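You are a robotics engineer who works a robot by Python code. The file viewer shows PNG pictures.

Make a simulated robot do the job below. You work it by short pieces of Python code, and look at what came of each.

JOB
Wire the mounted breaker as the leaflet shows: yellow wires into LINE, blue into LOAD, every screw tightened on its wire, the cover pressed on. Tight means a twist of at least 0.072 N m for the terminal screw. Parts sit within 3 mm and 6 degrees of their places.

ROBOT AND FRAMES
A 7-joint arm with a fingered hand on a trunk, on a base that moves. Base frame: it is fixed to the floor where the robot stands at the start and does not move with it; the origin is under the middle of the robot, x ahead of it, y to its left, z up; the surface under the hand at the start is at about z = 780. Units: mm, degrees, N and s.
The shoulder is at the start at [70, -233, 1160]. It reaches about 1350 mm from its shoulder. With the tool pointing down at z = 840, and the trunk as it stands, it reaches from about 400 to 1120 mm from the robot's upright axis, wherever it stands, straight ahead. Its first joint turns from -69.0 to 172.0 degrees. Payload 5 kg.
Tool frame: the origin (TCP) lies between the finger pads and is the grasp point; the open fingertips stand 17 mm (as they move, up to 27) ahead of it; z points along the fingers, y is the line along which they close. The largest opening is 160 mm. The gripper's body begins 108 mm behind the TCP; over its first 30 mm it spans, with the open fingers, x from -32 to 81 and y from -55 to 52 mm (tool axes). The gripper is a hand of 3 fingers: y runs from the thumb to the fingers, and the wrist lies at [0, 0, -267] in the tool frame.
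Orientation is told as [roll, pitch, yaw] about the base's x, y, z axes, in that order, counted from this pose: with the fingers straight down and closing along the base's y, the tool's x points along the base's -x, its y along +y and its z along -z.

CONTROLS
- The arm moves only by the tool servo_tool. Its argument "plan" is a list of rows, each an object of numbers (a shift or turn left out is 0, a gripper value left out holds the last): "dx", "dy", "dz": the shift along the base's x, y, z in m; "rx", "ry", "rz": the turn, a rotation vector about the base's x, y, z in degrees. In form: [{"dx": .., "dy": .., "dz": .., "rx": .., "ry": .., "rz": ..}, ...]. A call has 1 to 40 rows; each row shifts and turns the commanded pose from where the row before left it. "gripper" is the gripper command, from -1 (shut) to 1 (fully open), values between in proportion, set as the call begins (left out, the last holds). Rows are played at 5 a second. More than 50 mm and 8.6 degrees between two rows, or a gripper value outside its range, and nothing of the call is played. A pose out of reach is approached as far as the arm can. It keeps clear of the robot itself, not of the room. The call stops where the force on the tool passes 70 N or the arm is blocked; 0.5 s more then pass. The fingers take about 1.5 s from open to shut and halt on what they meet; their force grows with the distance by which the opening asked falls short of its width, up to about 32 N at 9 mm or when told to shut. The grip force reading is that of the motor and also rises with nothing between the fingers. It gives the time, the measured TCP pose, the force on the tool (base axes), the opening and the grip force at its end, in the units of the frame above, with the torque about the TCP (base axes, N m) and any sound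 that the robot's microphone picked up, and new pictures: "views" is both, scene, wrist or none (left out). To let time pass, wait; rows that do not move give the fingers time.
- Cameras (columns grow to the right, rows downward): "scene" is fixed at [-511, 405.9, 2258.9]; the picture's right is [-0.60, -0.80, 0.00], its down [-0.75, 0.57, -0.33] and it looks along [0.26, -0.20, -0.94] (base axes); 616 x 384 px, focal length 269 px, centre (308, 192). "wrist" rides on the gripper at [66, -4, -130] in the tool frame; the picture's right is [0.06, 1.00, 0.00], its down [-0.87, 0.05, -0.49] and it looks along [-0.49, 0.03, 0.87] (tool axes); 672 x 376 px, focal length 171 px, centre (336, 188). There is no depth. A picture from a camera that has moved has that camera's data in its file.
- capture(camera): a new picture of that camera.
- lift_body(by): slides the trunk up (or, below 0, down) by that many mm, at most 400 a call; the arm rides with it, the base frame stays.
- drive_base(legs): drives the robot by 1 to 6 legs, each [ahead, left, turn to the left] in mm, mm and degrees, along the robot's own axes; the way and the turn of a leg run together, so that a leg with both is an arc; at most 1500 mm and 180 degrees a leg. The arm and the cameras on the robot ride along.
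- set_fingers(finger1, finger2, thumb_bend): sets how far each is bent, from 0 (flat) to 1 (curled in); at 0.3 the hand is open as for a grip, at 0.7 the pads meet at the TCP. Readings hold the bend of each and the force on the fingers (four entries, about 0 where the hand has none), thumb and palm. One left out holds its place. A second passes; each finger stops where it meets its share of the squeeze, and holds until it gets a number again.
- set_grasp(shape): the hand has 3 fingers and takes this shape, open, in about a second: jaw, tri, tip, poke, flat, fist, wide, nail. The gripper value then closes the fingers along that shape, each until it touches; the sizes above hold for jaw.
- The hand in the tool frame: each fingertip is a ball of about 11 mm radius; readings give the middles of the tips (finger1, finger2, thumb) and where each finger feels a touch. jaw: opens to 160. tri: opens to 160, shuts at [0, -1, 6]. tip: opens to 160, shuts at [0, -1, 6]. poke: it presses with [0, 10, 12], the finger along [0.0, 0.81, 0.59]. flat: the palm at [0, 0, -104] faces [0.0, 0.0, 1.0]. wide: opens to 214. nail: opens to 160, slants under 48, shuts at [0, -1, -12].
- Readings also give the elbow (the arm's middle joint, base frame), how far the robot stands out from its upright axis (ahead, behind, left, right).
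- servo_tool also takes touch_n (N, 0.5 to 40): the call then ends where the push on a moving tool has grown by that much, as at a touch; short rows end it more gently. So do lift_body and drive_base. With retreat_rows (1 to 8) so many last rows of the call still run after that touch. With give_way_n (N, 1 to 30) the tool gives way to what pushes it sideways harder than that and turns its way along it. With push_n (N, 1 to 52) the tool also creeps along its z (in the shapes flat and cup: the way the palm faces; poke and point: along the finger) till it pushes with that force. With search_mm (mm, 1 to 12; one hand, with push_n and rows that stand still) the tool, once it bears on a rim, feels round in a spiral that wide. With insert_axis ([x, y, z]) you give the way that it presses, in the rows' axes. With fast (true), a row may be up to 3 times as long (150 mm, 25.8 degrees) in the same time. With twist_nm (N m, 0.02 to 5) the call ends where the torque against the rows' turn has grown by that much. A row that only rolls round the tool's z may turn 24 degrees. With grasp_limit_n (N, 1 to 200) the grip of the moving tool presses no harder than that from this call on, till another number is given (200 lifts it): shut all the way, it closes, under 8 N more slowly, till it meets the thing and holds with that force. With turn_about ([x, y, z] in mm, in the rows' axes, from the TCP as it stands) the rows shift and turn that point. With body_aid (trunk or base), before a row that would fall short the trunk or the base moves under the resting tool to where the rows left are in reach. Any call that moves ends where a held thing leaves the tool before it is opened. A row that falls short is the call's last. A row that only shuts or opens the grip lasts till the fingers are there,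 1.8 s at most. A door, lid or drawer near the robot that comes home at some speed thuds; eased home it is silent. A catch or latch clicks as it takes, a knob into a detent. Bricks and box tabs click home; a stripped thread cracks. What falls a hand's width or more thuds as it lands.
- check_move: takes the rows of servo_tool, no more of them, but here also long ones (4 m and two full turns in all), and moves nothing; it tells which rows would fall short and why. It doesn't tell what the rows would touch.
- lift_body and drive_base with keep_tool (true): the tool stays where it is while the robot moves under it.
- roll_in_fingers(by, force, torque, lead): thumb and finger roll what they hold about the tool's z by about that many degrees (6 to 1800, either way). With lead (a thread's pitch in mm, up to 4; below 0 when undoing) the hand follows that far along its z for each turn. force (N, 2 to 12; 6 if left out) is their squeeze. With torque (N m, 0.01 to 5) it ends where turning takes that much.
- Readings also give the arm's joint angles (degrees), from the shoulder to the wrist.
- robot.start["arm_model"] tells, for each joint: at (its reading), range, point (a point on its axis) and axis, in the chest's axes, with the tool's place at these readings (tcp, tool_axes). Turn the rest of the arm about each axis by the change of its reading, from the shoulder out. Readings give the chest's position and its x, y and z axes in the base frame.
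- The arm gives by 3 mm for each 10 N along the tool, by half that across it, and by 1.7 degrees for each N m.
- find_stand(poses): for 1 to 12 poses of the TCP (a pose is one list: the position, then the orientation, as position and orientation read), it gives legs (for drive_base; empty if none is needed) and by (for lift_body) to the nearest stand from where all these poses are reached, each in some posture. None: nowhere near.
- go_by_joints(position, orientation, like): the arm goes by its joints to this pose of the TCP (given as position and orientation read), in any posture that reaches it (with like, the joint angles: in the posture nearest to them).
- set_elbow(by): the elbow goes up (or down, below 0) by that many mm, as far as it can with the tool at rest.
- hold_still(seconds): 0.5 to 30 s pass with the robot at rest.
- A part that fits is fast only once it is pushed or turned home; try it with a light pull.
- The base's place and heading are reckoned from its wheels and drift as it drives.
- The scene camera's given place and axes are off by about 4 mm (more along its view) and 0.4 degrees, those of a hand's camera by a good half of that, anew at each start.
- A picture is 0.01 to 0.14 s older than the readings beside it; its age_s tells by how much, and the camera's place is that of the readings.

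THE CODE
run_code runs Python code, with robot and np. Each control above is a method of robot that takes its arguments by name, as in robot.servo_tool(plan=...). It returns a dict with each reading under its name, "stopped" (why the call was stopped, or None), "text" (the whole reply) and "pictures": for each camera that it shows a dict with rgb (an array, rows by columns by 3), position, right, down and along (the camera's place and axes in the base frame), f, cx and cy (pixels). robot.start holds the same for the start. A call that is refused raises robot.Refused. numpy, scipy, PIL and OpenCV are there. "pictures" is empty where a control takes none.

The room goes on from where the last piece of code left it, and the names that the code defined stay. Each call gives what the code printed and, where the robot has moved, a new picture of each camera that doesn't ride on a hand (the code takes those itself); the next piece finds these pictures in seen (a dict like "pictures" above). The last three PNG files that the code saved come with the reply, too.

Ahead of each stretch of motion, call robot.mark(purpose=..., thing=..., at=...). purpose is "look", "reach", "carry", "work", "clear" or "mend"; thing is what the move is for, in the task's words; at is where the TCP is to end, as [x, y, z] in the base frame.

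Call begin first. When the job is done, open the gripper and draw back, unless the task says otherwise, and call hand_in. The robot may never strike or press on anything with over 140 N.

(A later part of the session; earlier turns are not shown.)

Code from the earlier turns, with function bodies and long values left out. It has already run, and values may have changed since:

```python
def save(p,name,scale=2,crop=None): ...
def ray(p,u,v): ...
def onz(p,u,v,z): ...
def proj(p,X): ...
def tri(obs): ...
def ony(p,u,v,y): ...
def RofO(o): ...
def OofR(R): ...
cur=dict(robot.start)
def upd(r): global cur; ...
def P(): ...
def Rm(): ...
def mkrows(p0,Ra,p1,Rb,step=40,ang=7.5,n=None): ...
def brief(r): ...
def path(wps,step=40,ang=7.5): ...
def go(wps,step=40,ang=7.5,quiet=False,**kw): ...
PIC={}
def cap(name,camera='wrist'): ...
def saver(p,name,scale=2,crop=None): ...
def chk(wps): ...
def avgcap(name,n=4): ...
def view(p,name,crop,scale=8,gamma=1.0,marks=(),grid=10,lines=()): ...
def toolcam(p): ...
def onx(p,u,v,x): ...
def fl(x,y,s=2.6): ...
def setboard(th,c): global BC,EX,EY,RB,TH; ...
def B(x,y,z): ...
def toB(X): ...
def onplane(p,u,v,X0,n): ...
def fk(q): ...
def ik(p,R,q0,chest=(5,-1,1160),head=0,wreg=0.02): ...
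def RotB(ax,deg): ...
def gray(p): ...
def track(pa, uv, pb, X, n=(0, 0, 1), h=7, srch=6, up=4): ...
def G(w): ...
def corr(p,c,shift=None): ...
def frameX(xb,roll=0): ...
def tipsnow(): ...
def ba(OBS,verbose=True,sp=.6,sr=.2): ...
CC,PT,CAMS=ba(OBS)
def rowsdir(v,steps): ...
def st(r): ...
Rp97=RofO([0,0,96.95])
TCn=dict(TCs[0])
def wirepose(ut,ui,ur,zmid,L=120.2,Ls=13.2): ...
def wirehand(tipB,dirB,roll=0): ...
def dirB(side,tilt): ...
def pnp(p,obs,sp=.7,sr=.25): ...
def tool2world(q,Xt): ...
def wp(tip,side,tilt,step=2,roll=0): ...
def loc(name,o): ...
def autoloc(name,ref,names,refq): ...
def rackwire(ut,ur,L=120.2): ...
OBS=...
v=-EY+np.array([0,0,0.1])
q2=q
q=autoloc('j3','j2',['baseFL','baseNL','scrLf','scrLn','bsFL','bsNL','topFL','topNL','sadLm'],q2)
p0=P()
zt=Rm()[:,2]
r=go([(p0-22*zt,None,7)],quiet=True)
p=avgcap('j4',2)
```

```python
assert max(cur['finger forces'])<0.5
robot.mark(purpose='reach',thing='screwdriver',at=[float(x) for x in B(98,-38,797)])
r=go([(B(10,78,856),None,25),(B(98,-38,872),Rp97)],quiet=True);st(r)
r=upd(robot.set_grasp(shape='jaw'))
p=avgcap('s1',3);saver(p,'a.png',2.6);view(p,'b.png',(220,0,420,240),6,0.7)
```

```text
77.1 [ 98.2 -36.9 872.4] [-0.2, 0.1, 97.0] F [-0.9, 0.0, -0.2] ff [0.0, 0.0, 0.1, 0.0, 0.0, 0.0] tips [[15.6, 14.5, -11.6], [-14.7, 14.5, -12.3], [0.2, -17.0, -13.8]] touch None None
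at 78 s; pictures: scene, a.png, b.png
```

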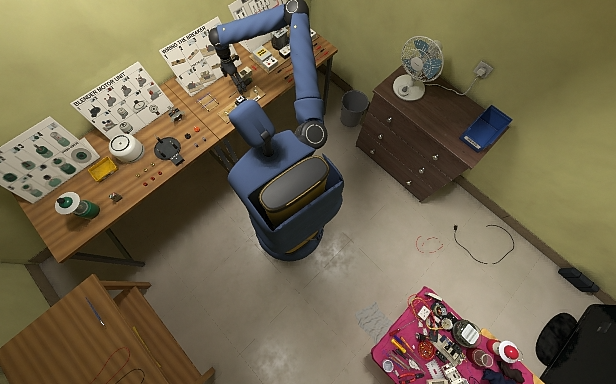

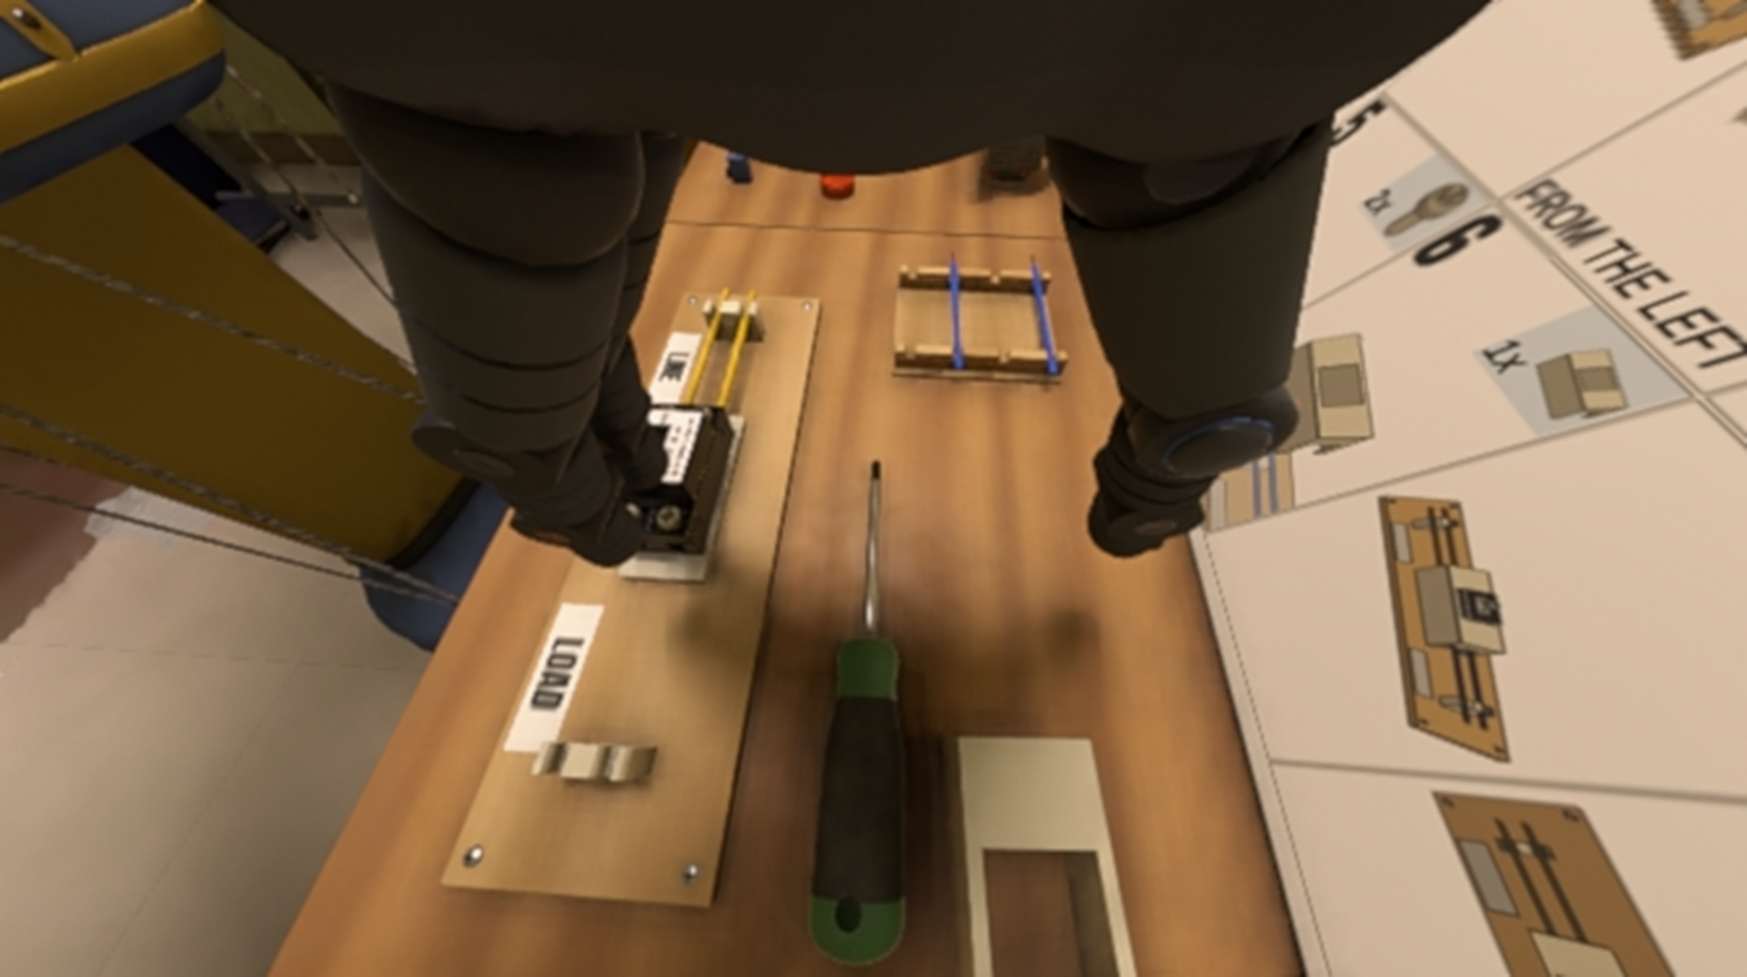

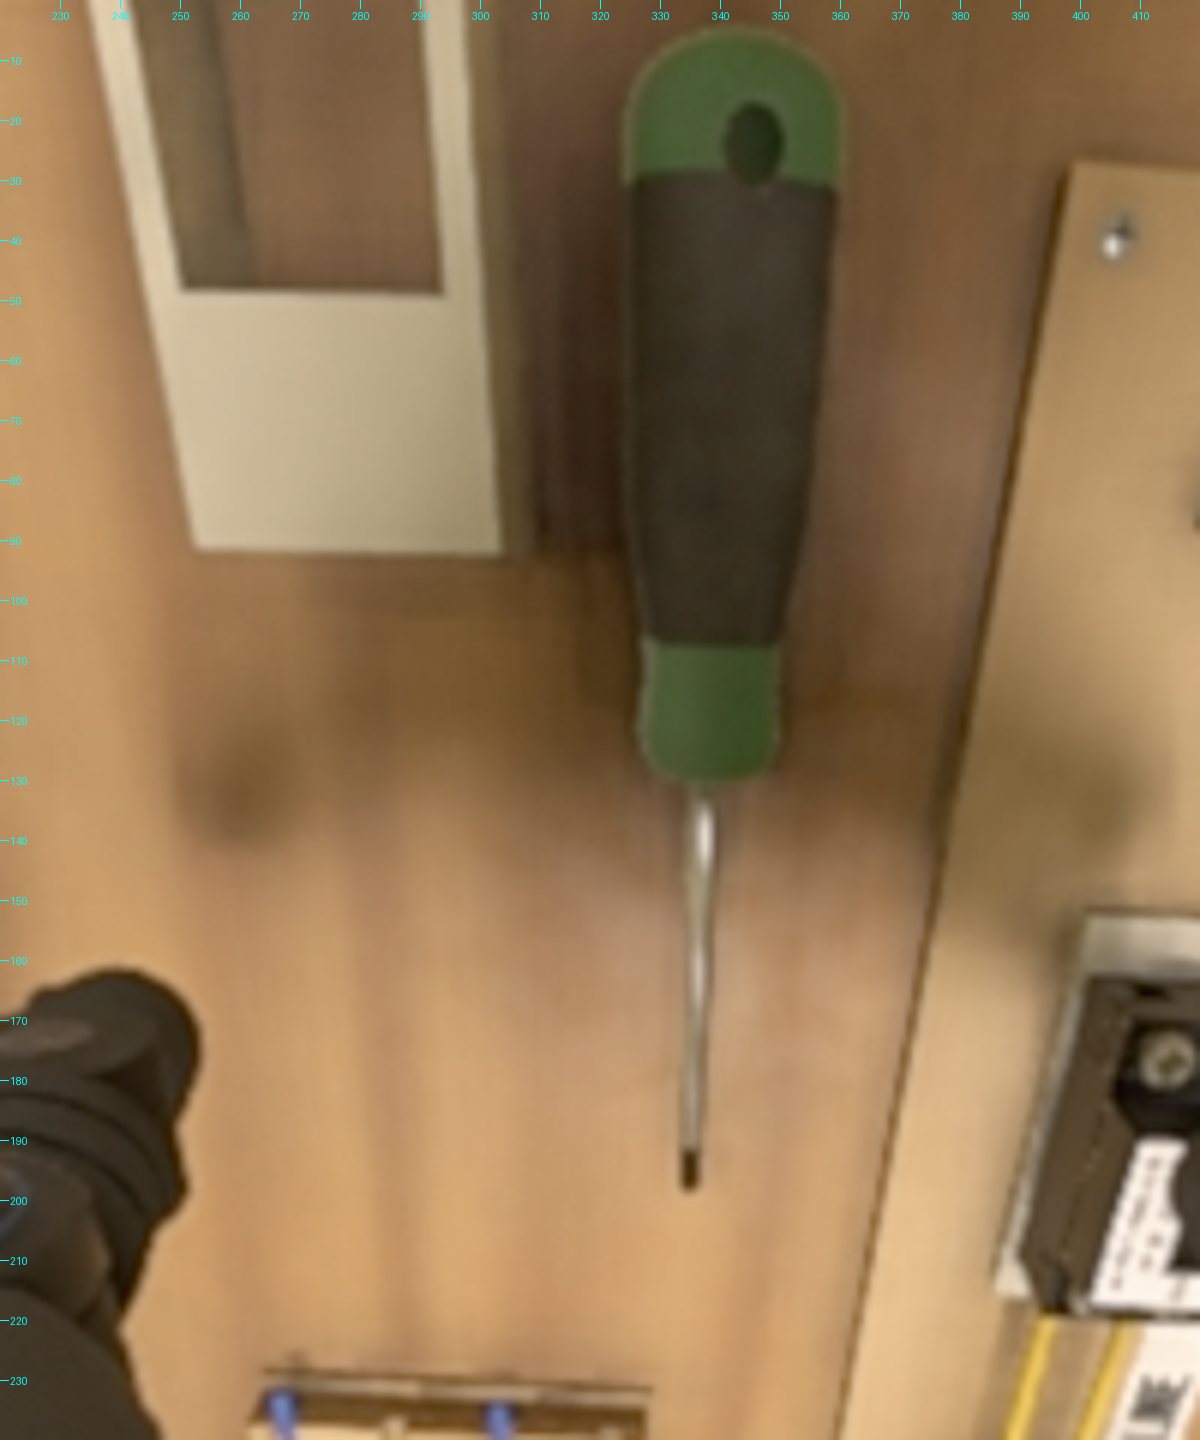

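```python
s1=PIC['s1']
view(s1,'a.png',(380,10,520,200),7,0.7)
OBS+=[('s1','bsFR',406,39.7),('s1','bsNR',*fl(473,856)),('s1','bsFL',*fl(807,305)),('s1','bsNL',*fl(692,301)),('s1','labLOAD',*fl(537,752)),('s1','sadRm',*fl(584,761)),('s1','sdt',334.9,198.3),
('s1','cvNL',303.5,92.4),('s1','cvFL',252.5,91.3),('s1','win2',293.8,49.2),('s1','win3',250.3,48.1),('s1','sdhole',345.5,23.7),('s1','sdblack',335,191.5),
('r2','cvNL',148,192.5),('r2','win2',126.5,198.5),('r2','win3',145,220.3),('r2','sdhole',94,165.5),('r2','sdblack',245,149.8),('r4','sdblack',317.8,250.5),('m2','sdblack',218,135),
('w0','cvNL',170,195.5),('w0','win2',158.6,199.3),('w0','win3',166.3,210.3),('w0','sdhole',144.3,183)]
for k,(a,b) in dict(cvNR=((131.3,199.3),(71,200)),cvFR=((143,214),(100.5,227.5)),win1=((144.4,200.4),(97,201)),win4=((152.6,211.2),(118.5,222.6))).items():
    OBS+=[('w0',k,*a),('r2',k,*b)]
CC0=CC.copy();CC,PT,CAMS=ba(OBS)
for k,X in PT.items():
    if k[0] not in 'y' and k[:2] not in('b1','b2'): print(k,toB(X))
q=CAMS['s1'];zc=PT['cvNL'][2]
print('cover',[toB(onz(q,*uv,zc)) for uv in [(303.5,92.4),(252.5,91.3),(297.5,0),(234.5,0),(293.8,49.2),(250.3,48.1)]])
for v,(u1,u2) in {20:(324.2,360.6),40:(324.4,358.7),60:(324.6,357.2),80:(325,355),107:(327,349.7),121:(326.3,350)}.items():
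    a=toB(onz(q,u1,v,794));b=toB(onz(q,u2,v+1,794));print(v,(a+b)/2,np.linalg.norm(a-b))
print('butt',toB(onz(q,342.5,4.5,796)),'neck',toB(onz(q,337,130.5,793)))
```

```text
cam [ 2.18 -0.88 -0.99 -0.03  0.17  0.04] odo [ 1.74 -2.28 -0.03] rms 0.387691011868802
i1 [-0.15 -0.36  0.03 -0.13  0.02 -0.04]
j1 [ 0.3  -0.45  0.06 -0.08 -0.04  0.09]
m2 [ 0.2  -0.25 -0.77 -0.11 -0.18  0.15]
r2 [-0.07 -0.07 -0.32  0.04  0.08 -0.03]
r3 [ 0.04  0.17 -0.7   0.13  0.14 -0.12]
r4 [-0.07  0.16  0.97 -0.04 -0.08 -0.14]
r8 [-0.05  0.49  0.37  0.13  0.03  0.13]
s1 [-0.26  0.21  0.12  0.19 -0.   -0.06]
w0 [ 0.08  0.06  0.18 -0.04  0.05  0.03]
bsFL [ 40.6 156.4 790.1]
bsFR [  40.3 -155.7  790.1]
bsNR [ -41.5 -155.4  790.4]
cFL [ 49.5 165.1 786.2]
labLINE1 [-26.   62.1 790.9]
labLINE2 [-26.  122.3 791.1]
labLOAD [ -26.  -121.1  791.3]
scrLn [ -9.1  29.3 825.3]
scrLf [  9.1  29.3 825.2]
topNL [-17.6  17.8 835.9]
topFL [ 16.5  18.7 836. ]
topFR [ 16.5 -22.1 835. ]
topNR [-18.2 -21.9 834.6]
baseFL [ 20.3  49.5 797.4]
baseNL [-20.4  49.1 797. ]
sadLn [-14.2 122.3 813.7]
sadLm [ -0.  122.1 813.7]
sadLf [ 15.3 122.2 812.8]
sadRn [ -14.4 -122.2  814.1]
sadRm [  -0.  -121.6  814.6]
sadRf [  14.6 -120.3  815.4]
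bsNL [-41.5 156.2 790. ]
lab3 [-46.3  62.  790.5]
lab4 [-46.7 122.7 789.8]
wt [  4.1  89.5 800. ]
wi [ 15.4  96.6 797.5]
sdt [ 97.6  32.  785. ]
cvNL [ 135.  -105.9  818.1]
win2 [ 141.8 -137.3  819.6]
win3 [ 178.2 -135.8  819.5]
sdhole [  99.4 -158.2  810.7]
sdblack [ 97.9  17.  788.1]
cvNR [ 138.8 -206.6  821. ]
cvFR [ 189.3 -212.5  816. ]
win1 [ 141.2 -171.   823.4]
win4 [ 183.5 -183.8  814. ]
cover [array([ 134.8, -106. ,  818.1]), array([ 182.5, -103.9,  818.1]), array([ 137.4, -167.4,  818.1]), array([ 185.5, -164.5,  818.1]), array([ 142. , -137.5,  818.1]), array([ 178.7, -136. ,  818.1])]
20 [ 102.2 -164.5  794. ] 32.757963558763024
40 [ 101.9 -150.6  794. ] 32.235397486790376
60 [ 101.3 -135.4  794. ] 32.057650181087794
80 [ 101.  -118.8  794. ] 30.93551391625598
107 [101.  -93.5 794. ] 25.05898707693904
121 [100.2 -79.  794. ] 27.14886622049916
butt [ 102.9 -174.1  796. ] neck [100.9 -68.8 793. ]
at 78 s; pictures: a.png
```

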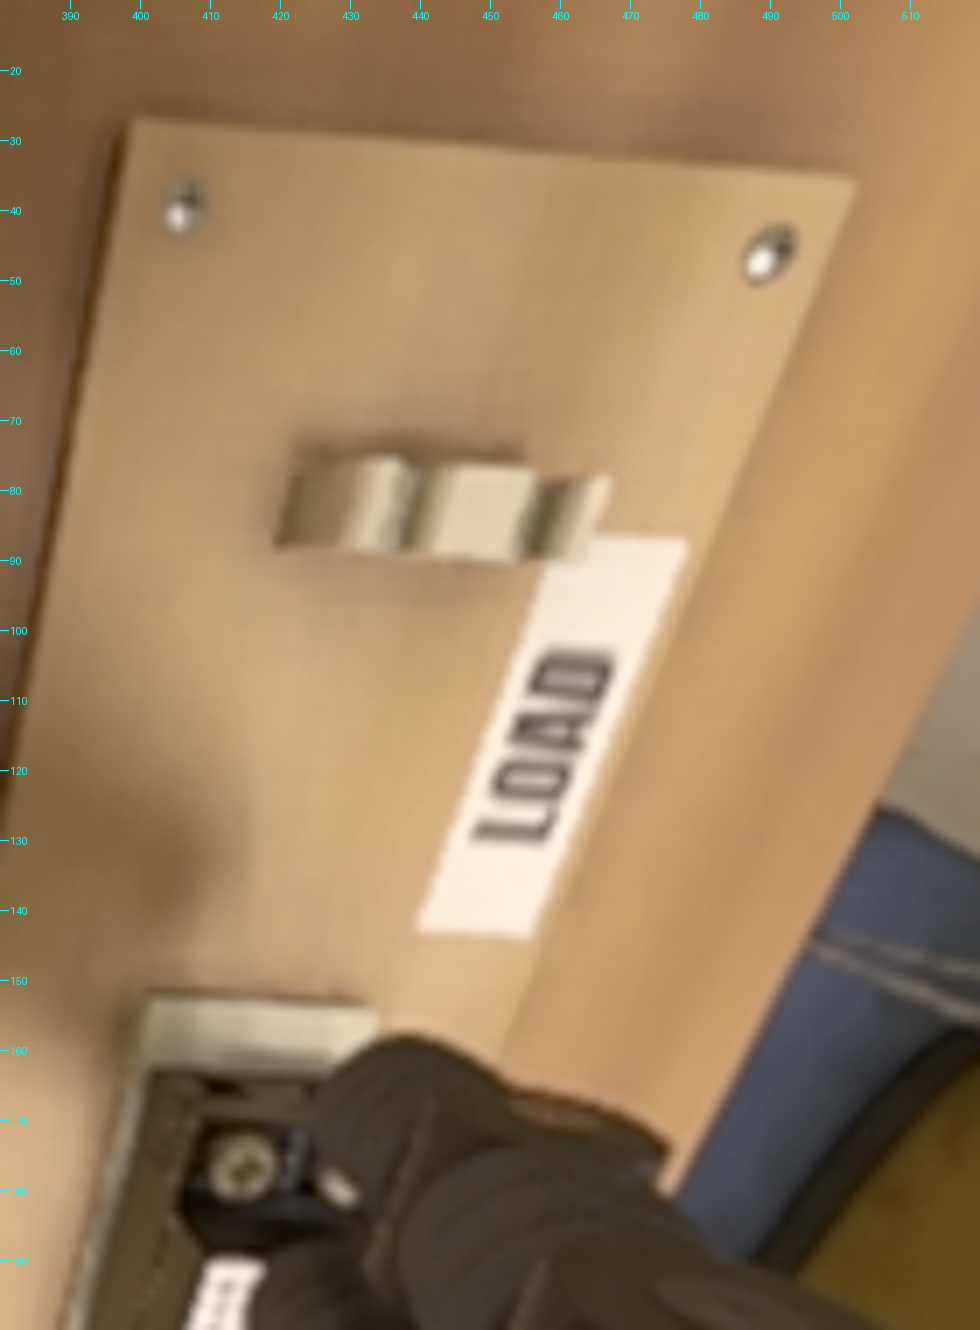

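```python
CCprev=CC0;CC=(CC+CC0)/2;TCc=corr(TCn,CC)
robot.mark(purpose='reach',thing='screwdriver',at=[float(x) for x in B(98.5,-36,801)])
r=go([(B(98.5,-36,815),Rp97,5.5)],gripper=G(16),quiet=True);st(r)
p=avgcap('s2',2);view(p,'a.png',(240,0,440,260),5,0.7)
```

```text
80.9 [ 98.6 -34.7 816.5] [0.2, 0.3, 97.1] F [0.6, -0.7, 0.4] ff [0.1, 0.0, 0.0, 0.1, 0.0, 0.1] tips [[15.4, 17.5, 6.5], [-14.9, 18.8, 5.9], [0.0, -22.7, 5.0]] touch None None
at 81 s; pictures: scene, a.png
```

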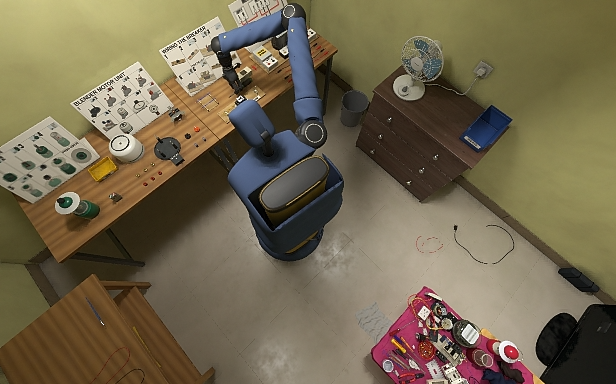

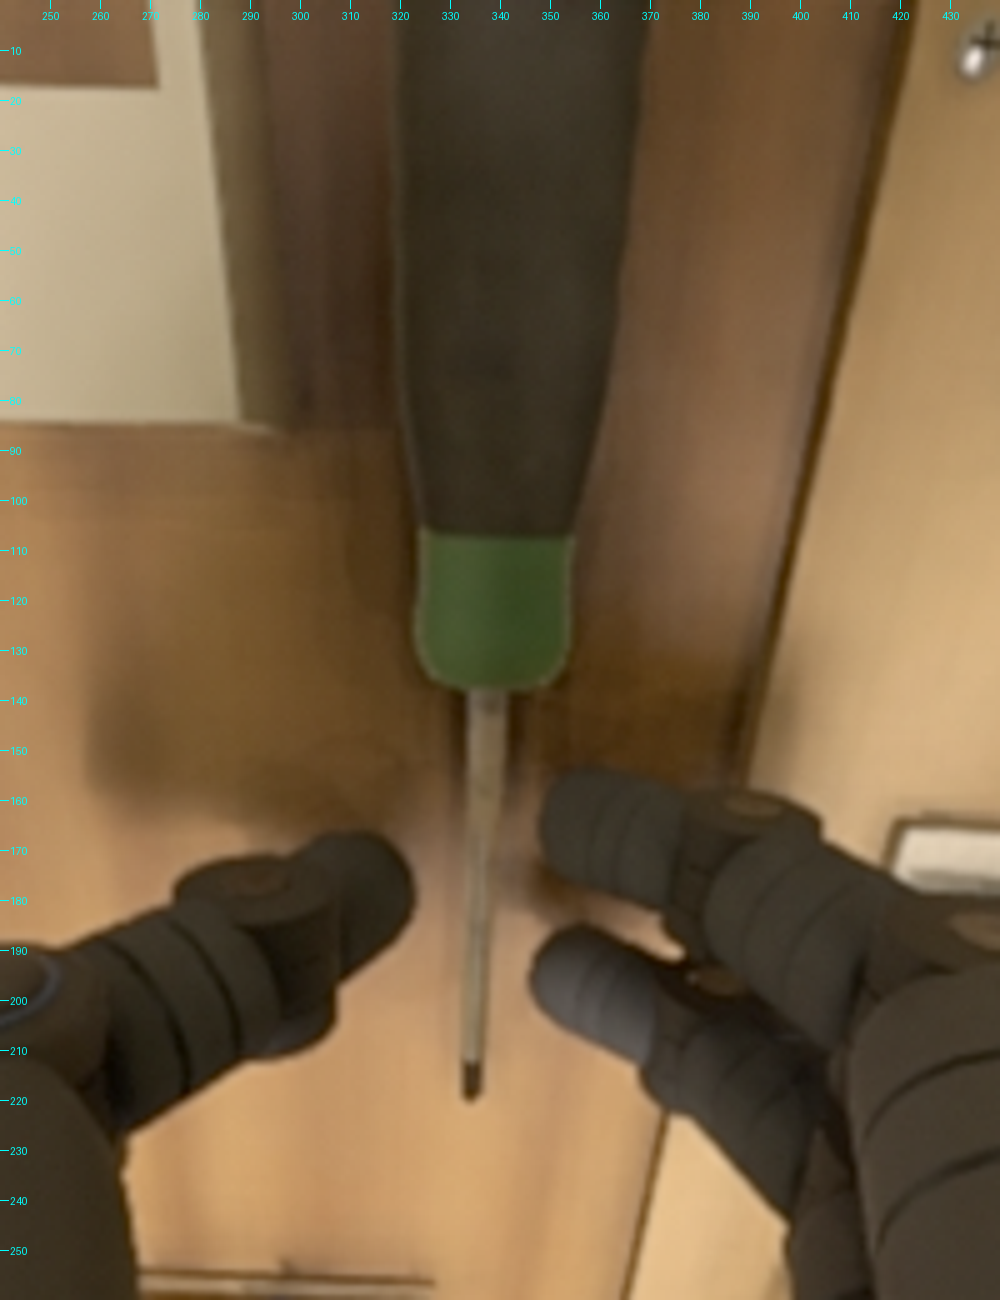

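```python
r=upd(robot.servo_tool(plan=rowsdir([0,0,-1],[5,5,3,1.5,1.5,1.5,1.5,1.5]),touch_n=2.5));st(r)
if r.get('touch'):
    for t in r['touch']:
        if t is not None: print('touch z',(P()+Rm()@np.array(t))[2])
```

```text
83.0 [ 98.2 -33.9 798.3] [0.2, 0.3, 97.1] F [0.1, 0.3, -0.1] ff [0.0, 0.1, 0.0, 0.0, 0.0, 0.1] tips [[14.5, 17.6, 7.6], [-14.4, 19.5, 6.8], [0.4, -20.0, 4.7]] touch None stopped in row 8: the force on the tool changed by as much as was asked; the commanded pose now lies on the row's line, as far along as the tool got
at 83 s; pictures: scene
```

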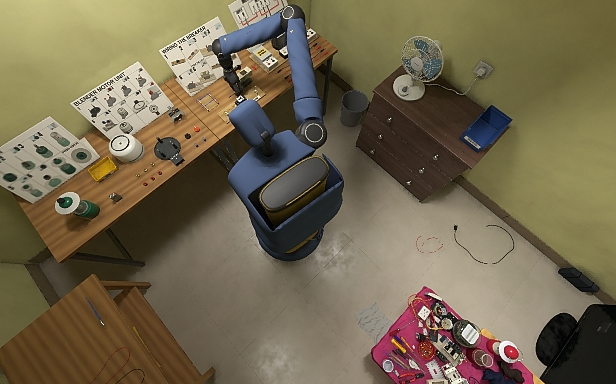

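```python
r=upd(robot.servo_tool(plan=[dict(dz=0.001),{},{},{}],gripper=-1,grasp_limit_n=6));st(r)
if r.get('touch') and min(r['finger forces'][i] for i in(0,1,4))>0.5:
    robot.mark(purpose='carry',thing='screwdriver',at=[float(x) for x in B(92,38,799.5)])
    p0=toB(P())
    r=go([(B(p0[0]-2,p0[1]+6,p0[2]+0.5),None,6),(B(p0[0]-6.5,p0[1]+66,p0[2]+0.5),None,12),(B(p0[0]-6.5,p0[1]+72,p0[2]+0.5),None,6)],quiet=True);st(r)
p=avgcap('s3',2);view(p,'a.png',(240,0,440,260),5,0.7)
```

```text
84.4 [ 98.7 -34.7 799.7] [0.2, 0.3, 97.1] F [0.19, 0.1, 0.22] ff [2.1, 1.8, 0.0, 0.0, 4.6, 0.0] tips [[15.6, 11.0, 6.7], [-15.2, 8.8, 6.0], [0.5, -12.0, 4.9]] touch [[15.1, 1.3, 9.8], [-14.6, 0.9, 11.3], [0.9, -4.2, 10.3]] None
86.9 [ 92.   38.7 800.2] [0.2, 0.4, 97.0] F [-0.4, 0.1, 1.5] ff [1.5, 0.0, 0.0, 0.0, 0.1, 0.0] tips [[15.1, 6.1, 5.0], [-15.3, 6.0, 4.9], [-0.6, -8.9, 2.9]] touch [[12.8, -0.4, 10.8], None, None] None
at 87 s; pictures: scene, a.png
```

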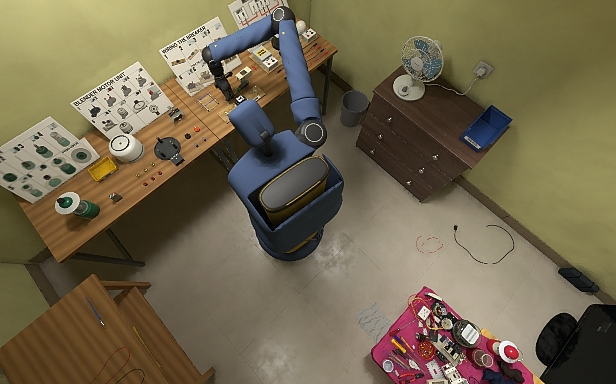

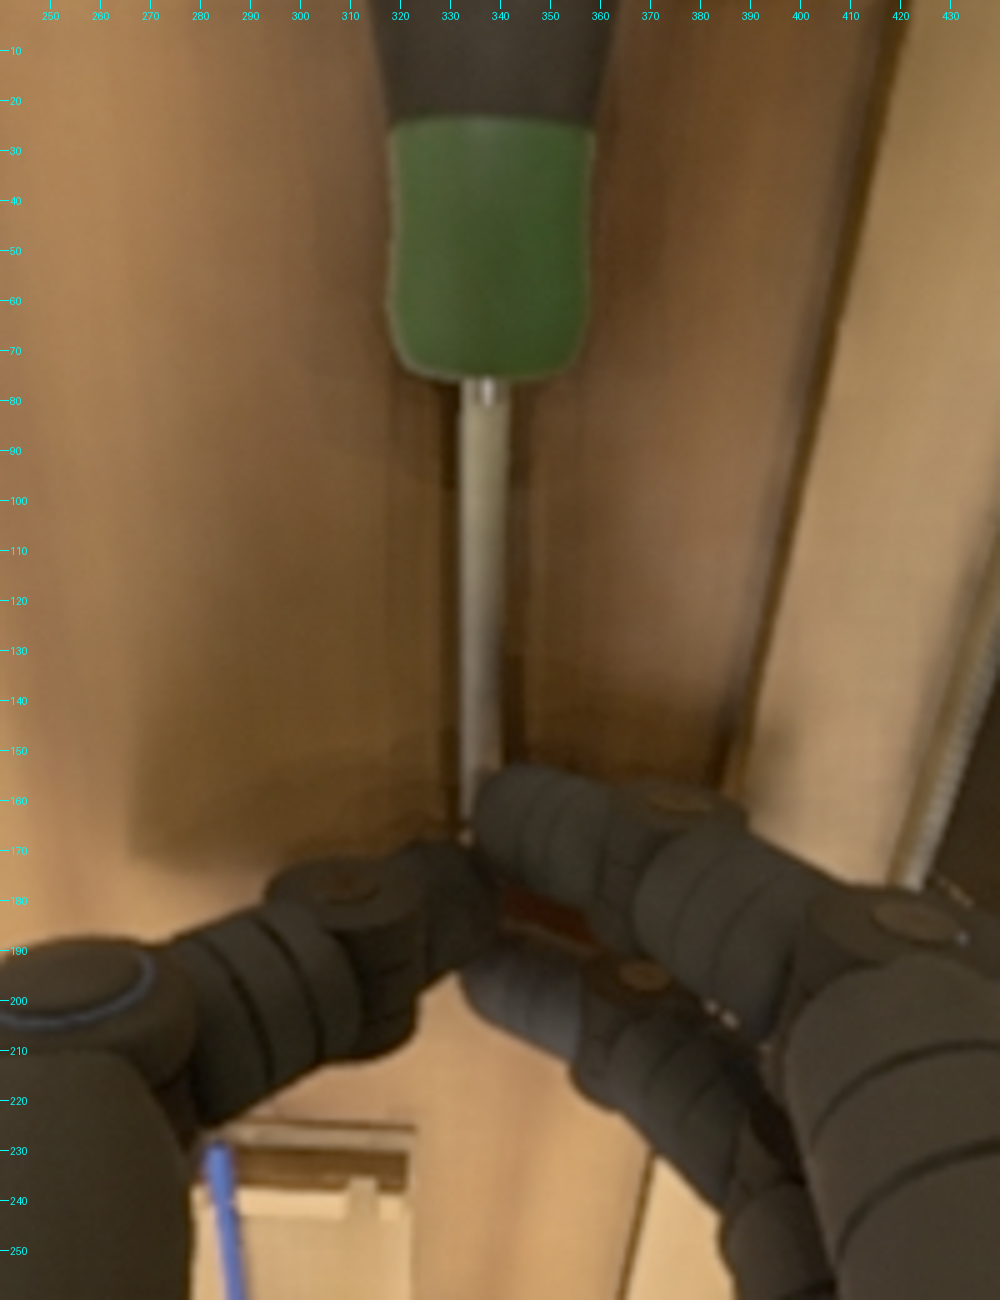

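```python
q=corr(PIC['s3'],CC)
print('neck',toB(onz(q,337,76,792)),'waist',toB(onz(q,338,24,804)),toB(onz(q,318,26,793)),toB(onz(q,359,27,793)),'shaft',toB(onz(q,336,150,788)))
q=corr(PIC['s2'],CC)
print('before neck',toB(onz(q,337.5,138,792)),'waist',toB(onz(q,339,107.3,804)),toB(onz(q,324,105.3,793)),toB(onz(q,354.7,107.5,793)),'tip',toB(onz(q,334.2,220,783)))
print(tri([(corr(PIC['s2'],CC),339,107.3),(CAMS['s1'],338.3,107.6)]))
saver(PIC['s3'],'a.png',2.6)
```

```text
neck [ 96.5 -42.1 792. ] waist [ 97.6 -65.6 804. ] [109.8 -66.8 793. ] [ 84.7 -68.  793. ] shaft [ 93.8  11.  788. ]
before neck [100.4 -67.2 792. ] waist [101.1 -93.  804. ] [113.3 -93.  793. ] [ 87.9 -93.  793. ] tip [ 97.4  34.6 783. ]
(array([737.3, -31.1, 768.6]), [array([-0.2, -0.5]), array([0.2, 0.4])])
at 87 s; pictures: a.png
```

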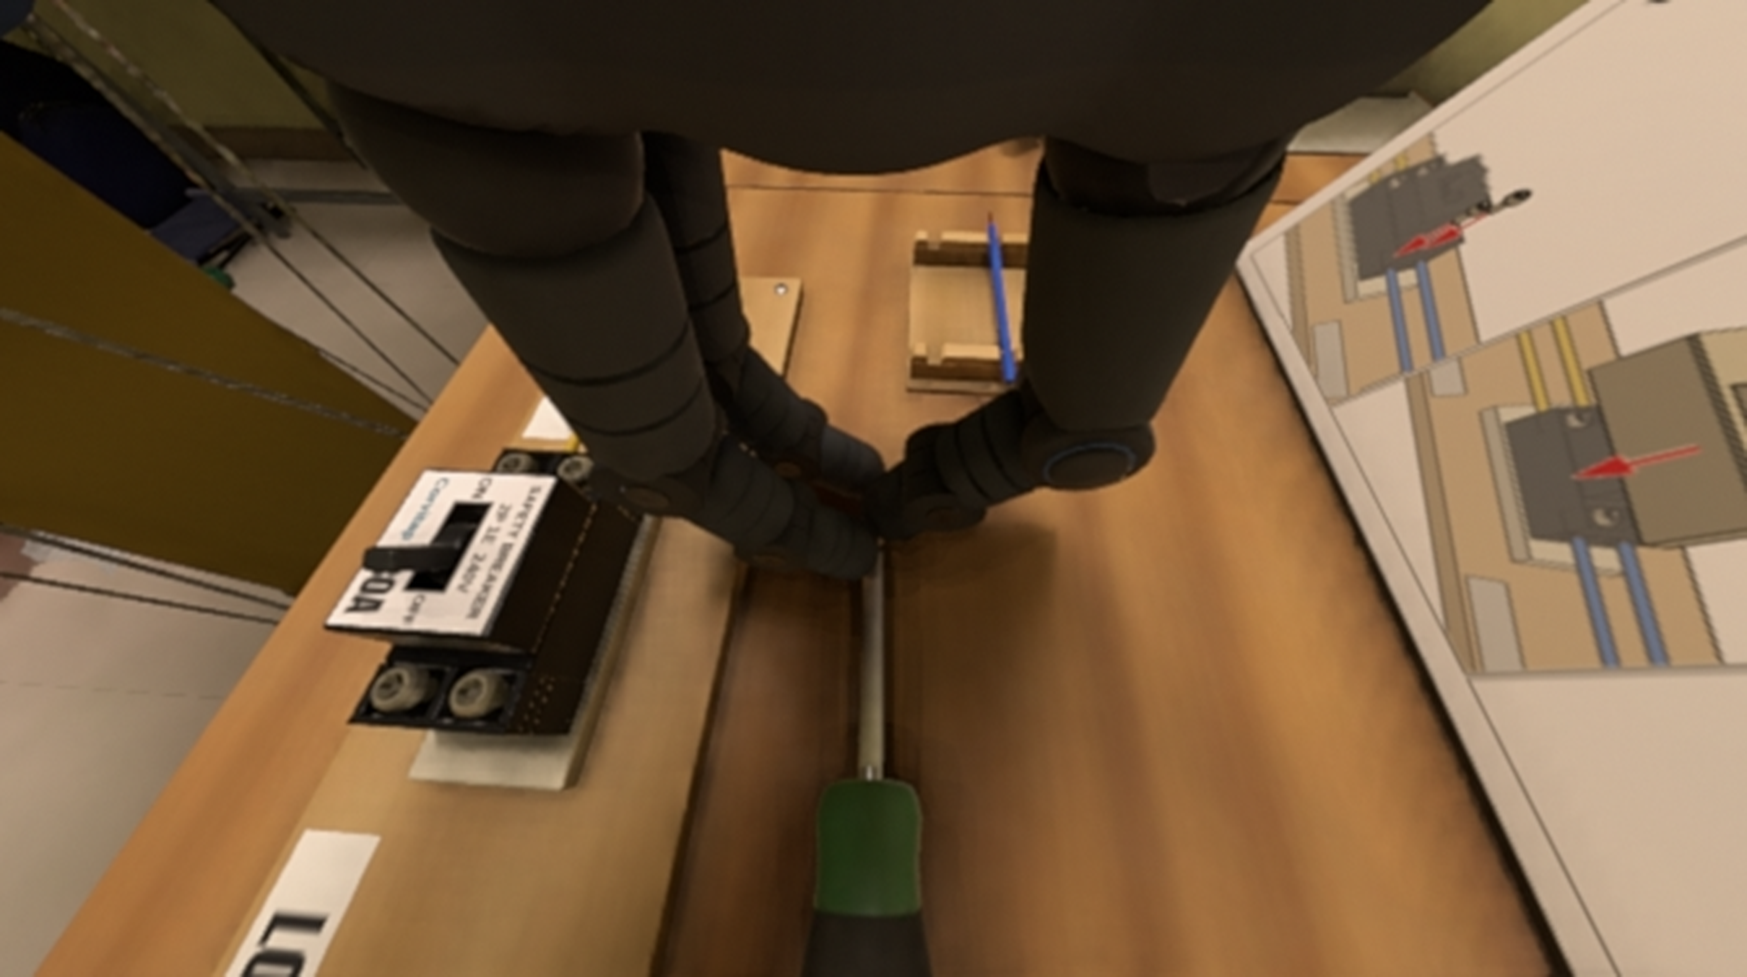

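```python
q=CAMS['s1']
print('edge',[toB(onz(q,*fl(*uv),780)) for uv in [(270,977),(400,712),(500,510)]])
q=CAMS['w0']
print('edge',[toB(onz(q,u/2.5,v/2.5,780)) for u,v in [(0,238),(250,220),(762,187)]])
for n,(u,v) in dict(redplug=(75,272),blk=(115,318),redw=(92,358),blk2=(180,394),mboard=(245,423),mboard2=(368,575),bin=(328,175),binrim=(190,185)).items(): print(n,toB(onz(q,u/2.5,v/2.5,785)))
s=robot.capture(camera='scene')['pictures']['scene']
view(s,'a.png',(190,20,390,190),7,0.9,marks=[B(-105,-205,780),B(-150,-205,796),B(56,-205,783),B(-400,-205,815),B(0,0,836)])
ch=np.array(cur['chest position']);qn=np.array(cur['joint angles']);print(qn)
def frameZ(zb,xhint):
    z=RB@np.array(zb,float);z/=np.linalg.norm(z);x=RB@np.array(xhint,float);x=x-z*(x@z);x/=np.linalg.norm(x);return np.column_stack([x,np.cross(z,x),z])
for az in (0,20,40):
  for nm,xh in dict(up=[0,0,1],right=[0,-1,0],left=[0,1,0],down=[0,0,-1]).items():
    zb=[np.cos(np.radians(az)),np.sin(np.radians(az)),-0.07]
    R=frameZ(zb,xh);qq,e=ik(B(-135,-215,797),R,np.array([100,50,-110,120,-50,-30,70 if nm!='up' else -100]),ch);pts=fk(qq)[2]+ch;print(az,nm,qq,round(e,1),'elbow',pts[3],'wrist',pts[4])
```

```text
edge [array([-103.3, -194.5,  780. ]), array([-106.2, -111. ,  780. ]), array([-109.2,  -10.7,  780. ])]
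edge [array([-104.9, -374.7,  780. ]), array([-105.1, -155.4,  780. ]), array([-103. ,  269.5,  780. ])]
redplug [ -76.5 -327.8  785. ]
blk [ -38.7 -326.9  785. ]
redw [  -5.7 -380.6  785. ]
blk2 [  32.9 -326.4  785. ]
mboard [  66.1 -285.2  785. ]
mboard2 [ 272.2 -282.9  785. ]
bin [-130.2  -66.5  785. ]
binrim [-130.3 -179.2  785. ]
[ 111.1   25.3 -122.1   99.   -65.2   15.1  -25.4]
0 up [  98.2   52.7 -147.   141.8  -84.  -115.   -62.2] 64.8 elbow [ 349.3 -455.6 1180.5] wrist [ 324.7 -112.7  929.2]
0 right [  98.2   52.7 -147.   141.8  -84.  -115.    27.8] 64.8 elbow [ 349.3 -455.6 1180.5] wrist [ 324.7 -112.7  929.2]
0 left [  55.5   79.4 -123.5  135.5   72.3  -20.2   41.4] 0.0 elbow [  90.6 -567.8 1066.7] wrist [ 167.7 -246.9  797.5]
0 down [  56.    79.4 -124.1  135.5   72.4  -20.2  -48.6] 0.0 elbow [  91.5 -567.7 1067.1] wrist [ 167.7 -247.   797.5]
20 up [ -61.9  135.5  -27.9  120.2   84.    -4.  -172. ] 119.5 elbow [ 349.3 -427.5 1314.5] wrist [ 286.5 -429.4  893.3]
20 right [  98.3   48.9 -147.   144.   -84.  -115.    26.2] 141.8 elbow [ 376.8 -431.1 1185. ] wrist [316.5 -89.1 938.7]
20 left [  74.8   89.5 -133.9  128.8   46.7    1.1   58.7] 0.0 elbow [  15.6 -582.8 1125.8] wrist [ 196.9 -344.3  823.2]
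20 down [  75.    89.5 -134.   128.8   46.7    1.1  -32.7] 0.0 elbow [  15.5 -582.8 1125.8] wrist [ 197.  -344.3  823.3]
40 up [ -66.   128.4  -19.9  108.2   84.    18.3 -172. ] 85.3 elbow [ 315.4 -469.4 1266. ] wrist [ 319.7 -481.4  840.3]
40 right [  97.5   43.9 -147.   144.   -84.  -115.    26. ] 224.8 elbow [ 411.  -396.2 1184.4] wrist [318.2 -63.7 935. ]
40 left [  82.6   92.  -132.3  120.    29.9   24.5   66.9] 0.0 elbow [  -3.6 -583.7 1133.1] wrist [ 253.8 -414.7  839. ]
40 down [  81.6   92.  -131.3  120.    30.    24.5  -26.4] 0.0 elbow [  -3.4 -583.7 1133.4] wrist [ 253.8 -414.7  839. ]
at 87 s; pictures: a.png
```

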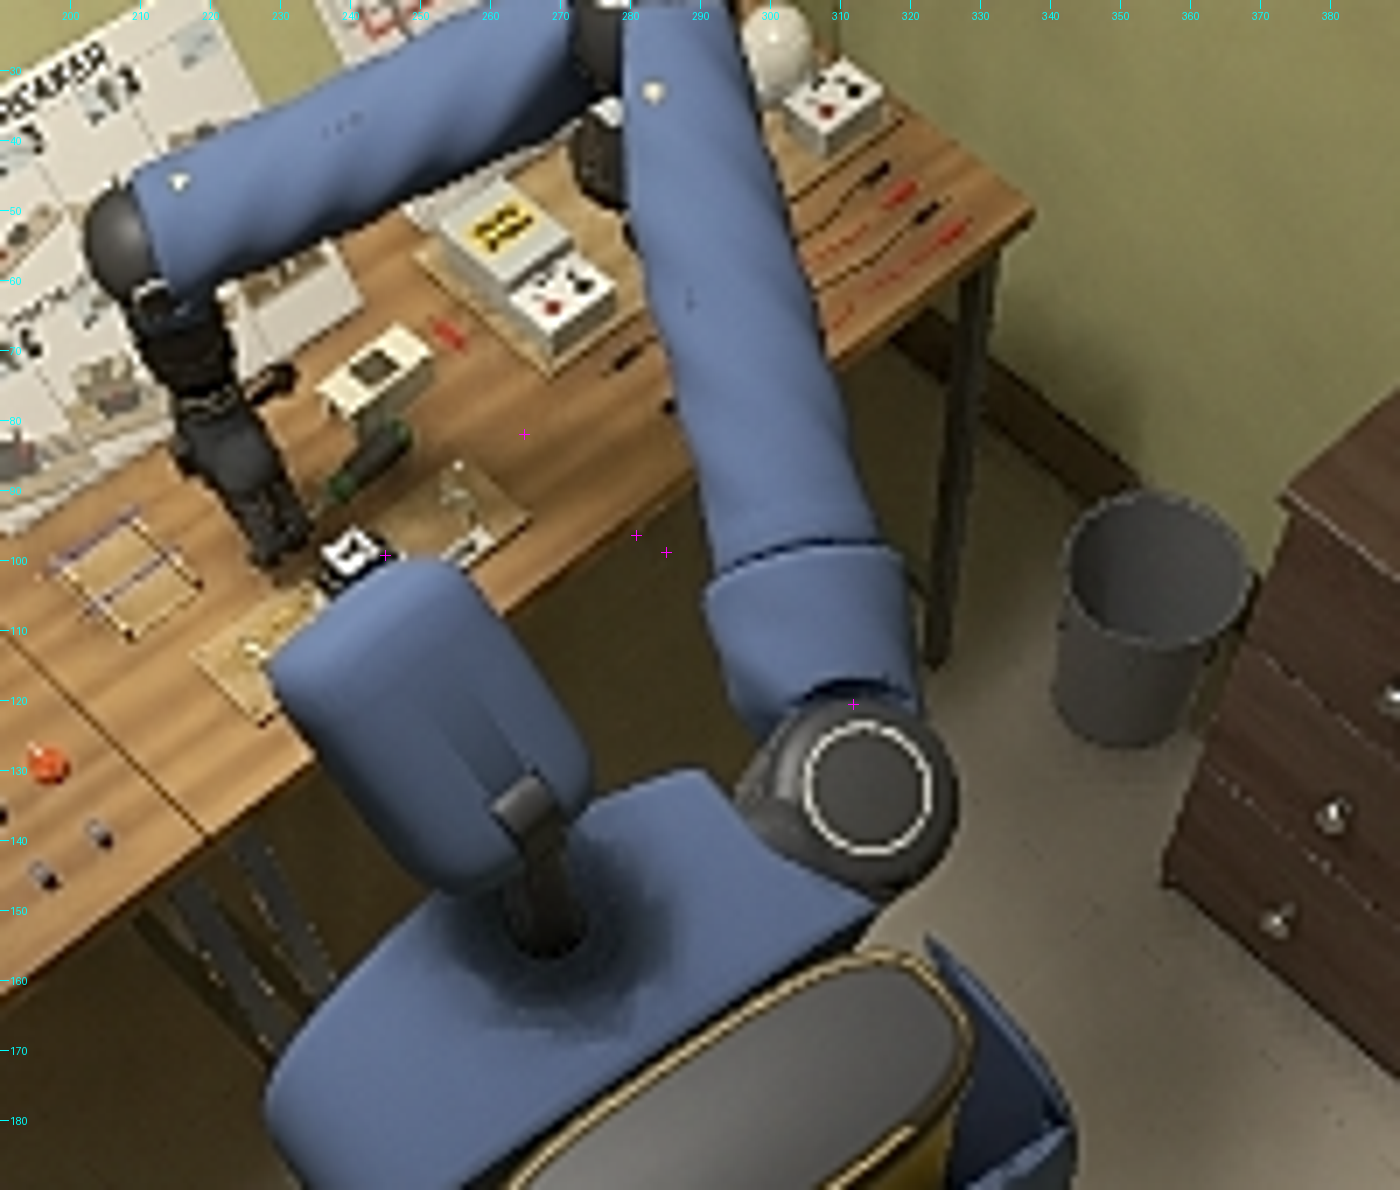

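```python
robot.mark(purpose='reach',thing='screwdriver',at=[float(x) for x in B(96.5,-71,799)])
p0=toB(P());Ry=RofO([0,0,99.5])
r=go([(B(p0[0],p0[1],808),None,4),(B(94,10,824),Ry,12),(B(96,-62,824),Ry,20),(B(96.3,-71,812),Ry,8)],gripper=G(38),quiet=True);st(r)
p=avgcap('s4',2);view(p,'a.png',(240,40,440,280),5,0.7)
```

```text
89.5 [ 96.4 -73.1 812.8] [0.2, -0.2, 99.5] F [0.5, 0.9, 0.4] ff [0.0, 0.0, 0.1, 0.0, 0.0, 0.1] tips [[14.9, 29.9, 6.3], [-14.6, 30.0, 6.4], [0.2, -30.9, 5.1]] touch None None
at 89 s; pictures: scene, a.png
```

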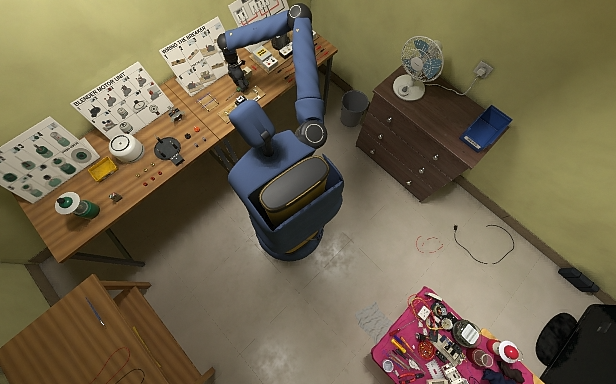

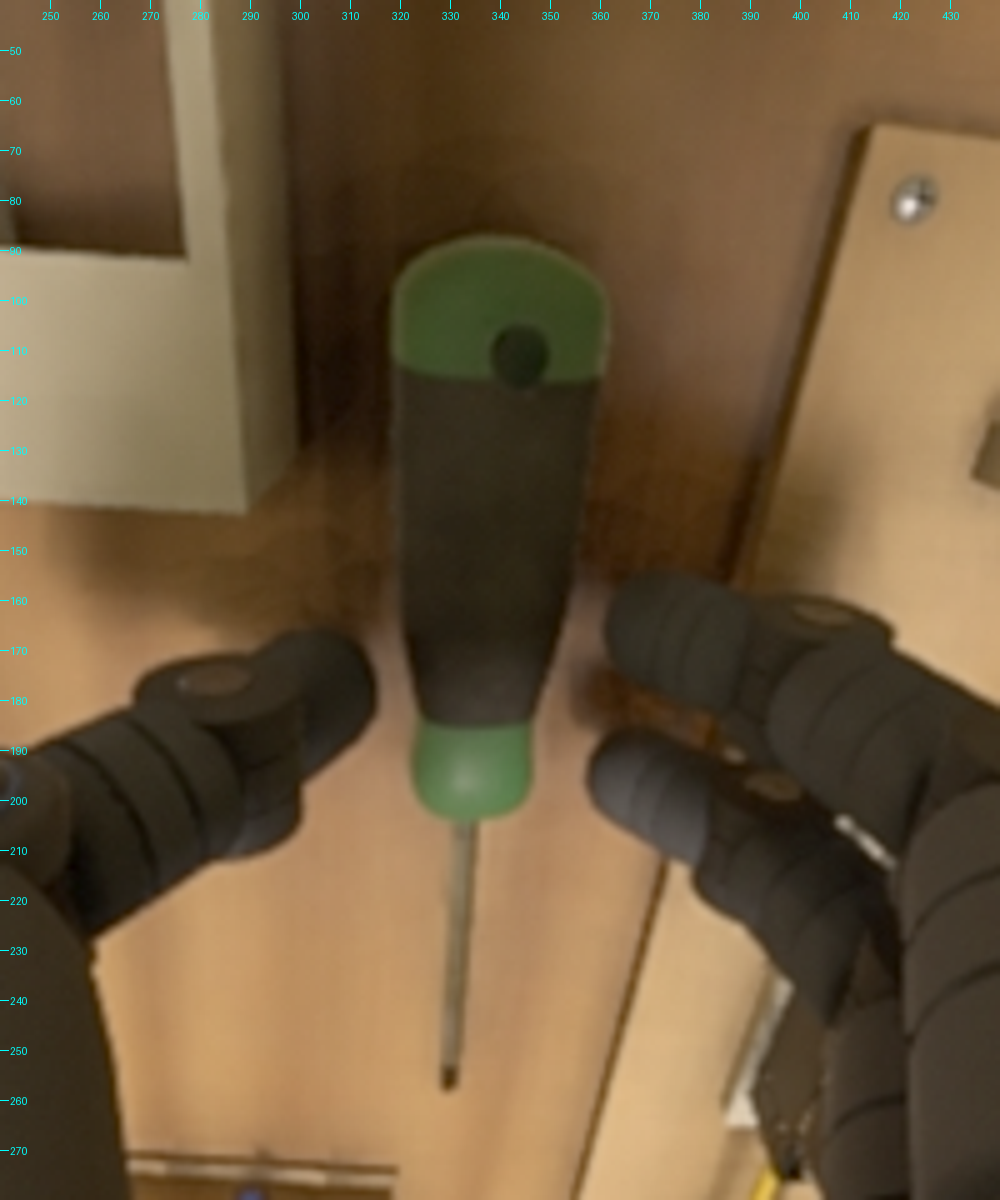

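```python
v=np.array([0,0,-1.])+0.15*EY
r=upd(robot.servo_tool(plan=rowsdir(v,[5,4,2.5,1.5,1,1]),touch_n=2.5));st(r)
r=upd(robot.servo_tool(plan=[{},{},{}],gripper=-1,grasp_limit_n=7));st(r)
robot.mark(purpose='carry',thing='screwdriver',at=[float(x) for x in B(-73,-225,799)])
r=upd(robot.servo_tool(plan=[dict(dz=0.004),dict(dz=0.004),{},{},{}]));st(r)
p=avgcap('s5',1);view(p,'a.png',(240,40,440,280),5,0.7)
```

```text
91.4 [ 97.  -69.9 798.3] [0.2, -0.2, 99.6] F [-0.6, -0.1, 0.3] ff [0.0, 0.1, 0.0, 0.1, 0.0, 0.0] tips [[14.9, 29.9, 6.3], [-14.6, 30.0, 6.4], [0.2, -30.9, 5.1]] touch None stopped in row 6: the force on the tool changed by as much as was asked; the commanded pose now lies on the row's line, as far along as the tool got
93.3 [ 96.5 -70.6 799.7] [0.2, -0.1, 99.6] F [0.23, 0.1, 0.07] ff [3.9, 2.8, 0.0, 0.0, 6.6, 0.0] tips [[15.1, 22.8, 6.2], [-15.2, 19.4, 5.6], [-0.2, -24.0, 4.7]] touch [[16.5, 15.4, 5.7], [-16.0, 10.4, 5.9], [0.4, -14.9, 6.1]] None
94.4 [ 95.5 -69.4 807.2] [0.2, -0.1, 99.6] F [-0.02, 0.14, -0.74] ff [3.8, 2.7, 0.1, 0.0, 6.5, 0.0] tips [[15.1, 22.8, 6.2], [-15.2, 19.4, 5.6], [-0.2, -24.0, 4.7]] touch [[15.7, 15.1, 4.9], [-15.8, 11.2, 5.3], [0.5, -14.1, 5.9]] None
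at 94 s; pictures: scene, a.png
```

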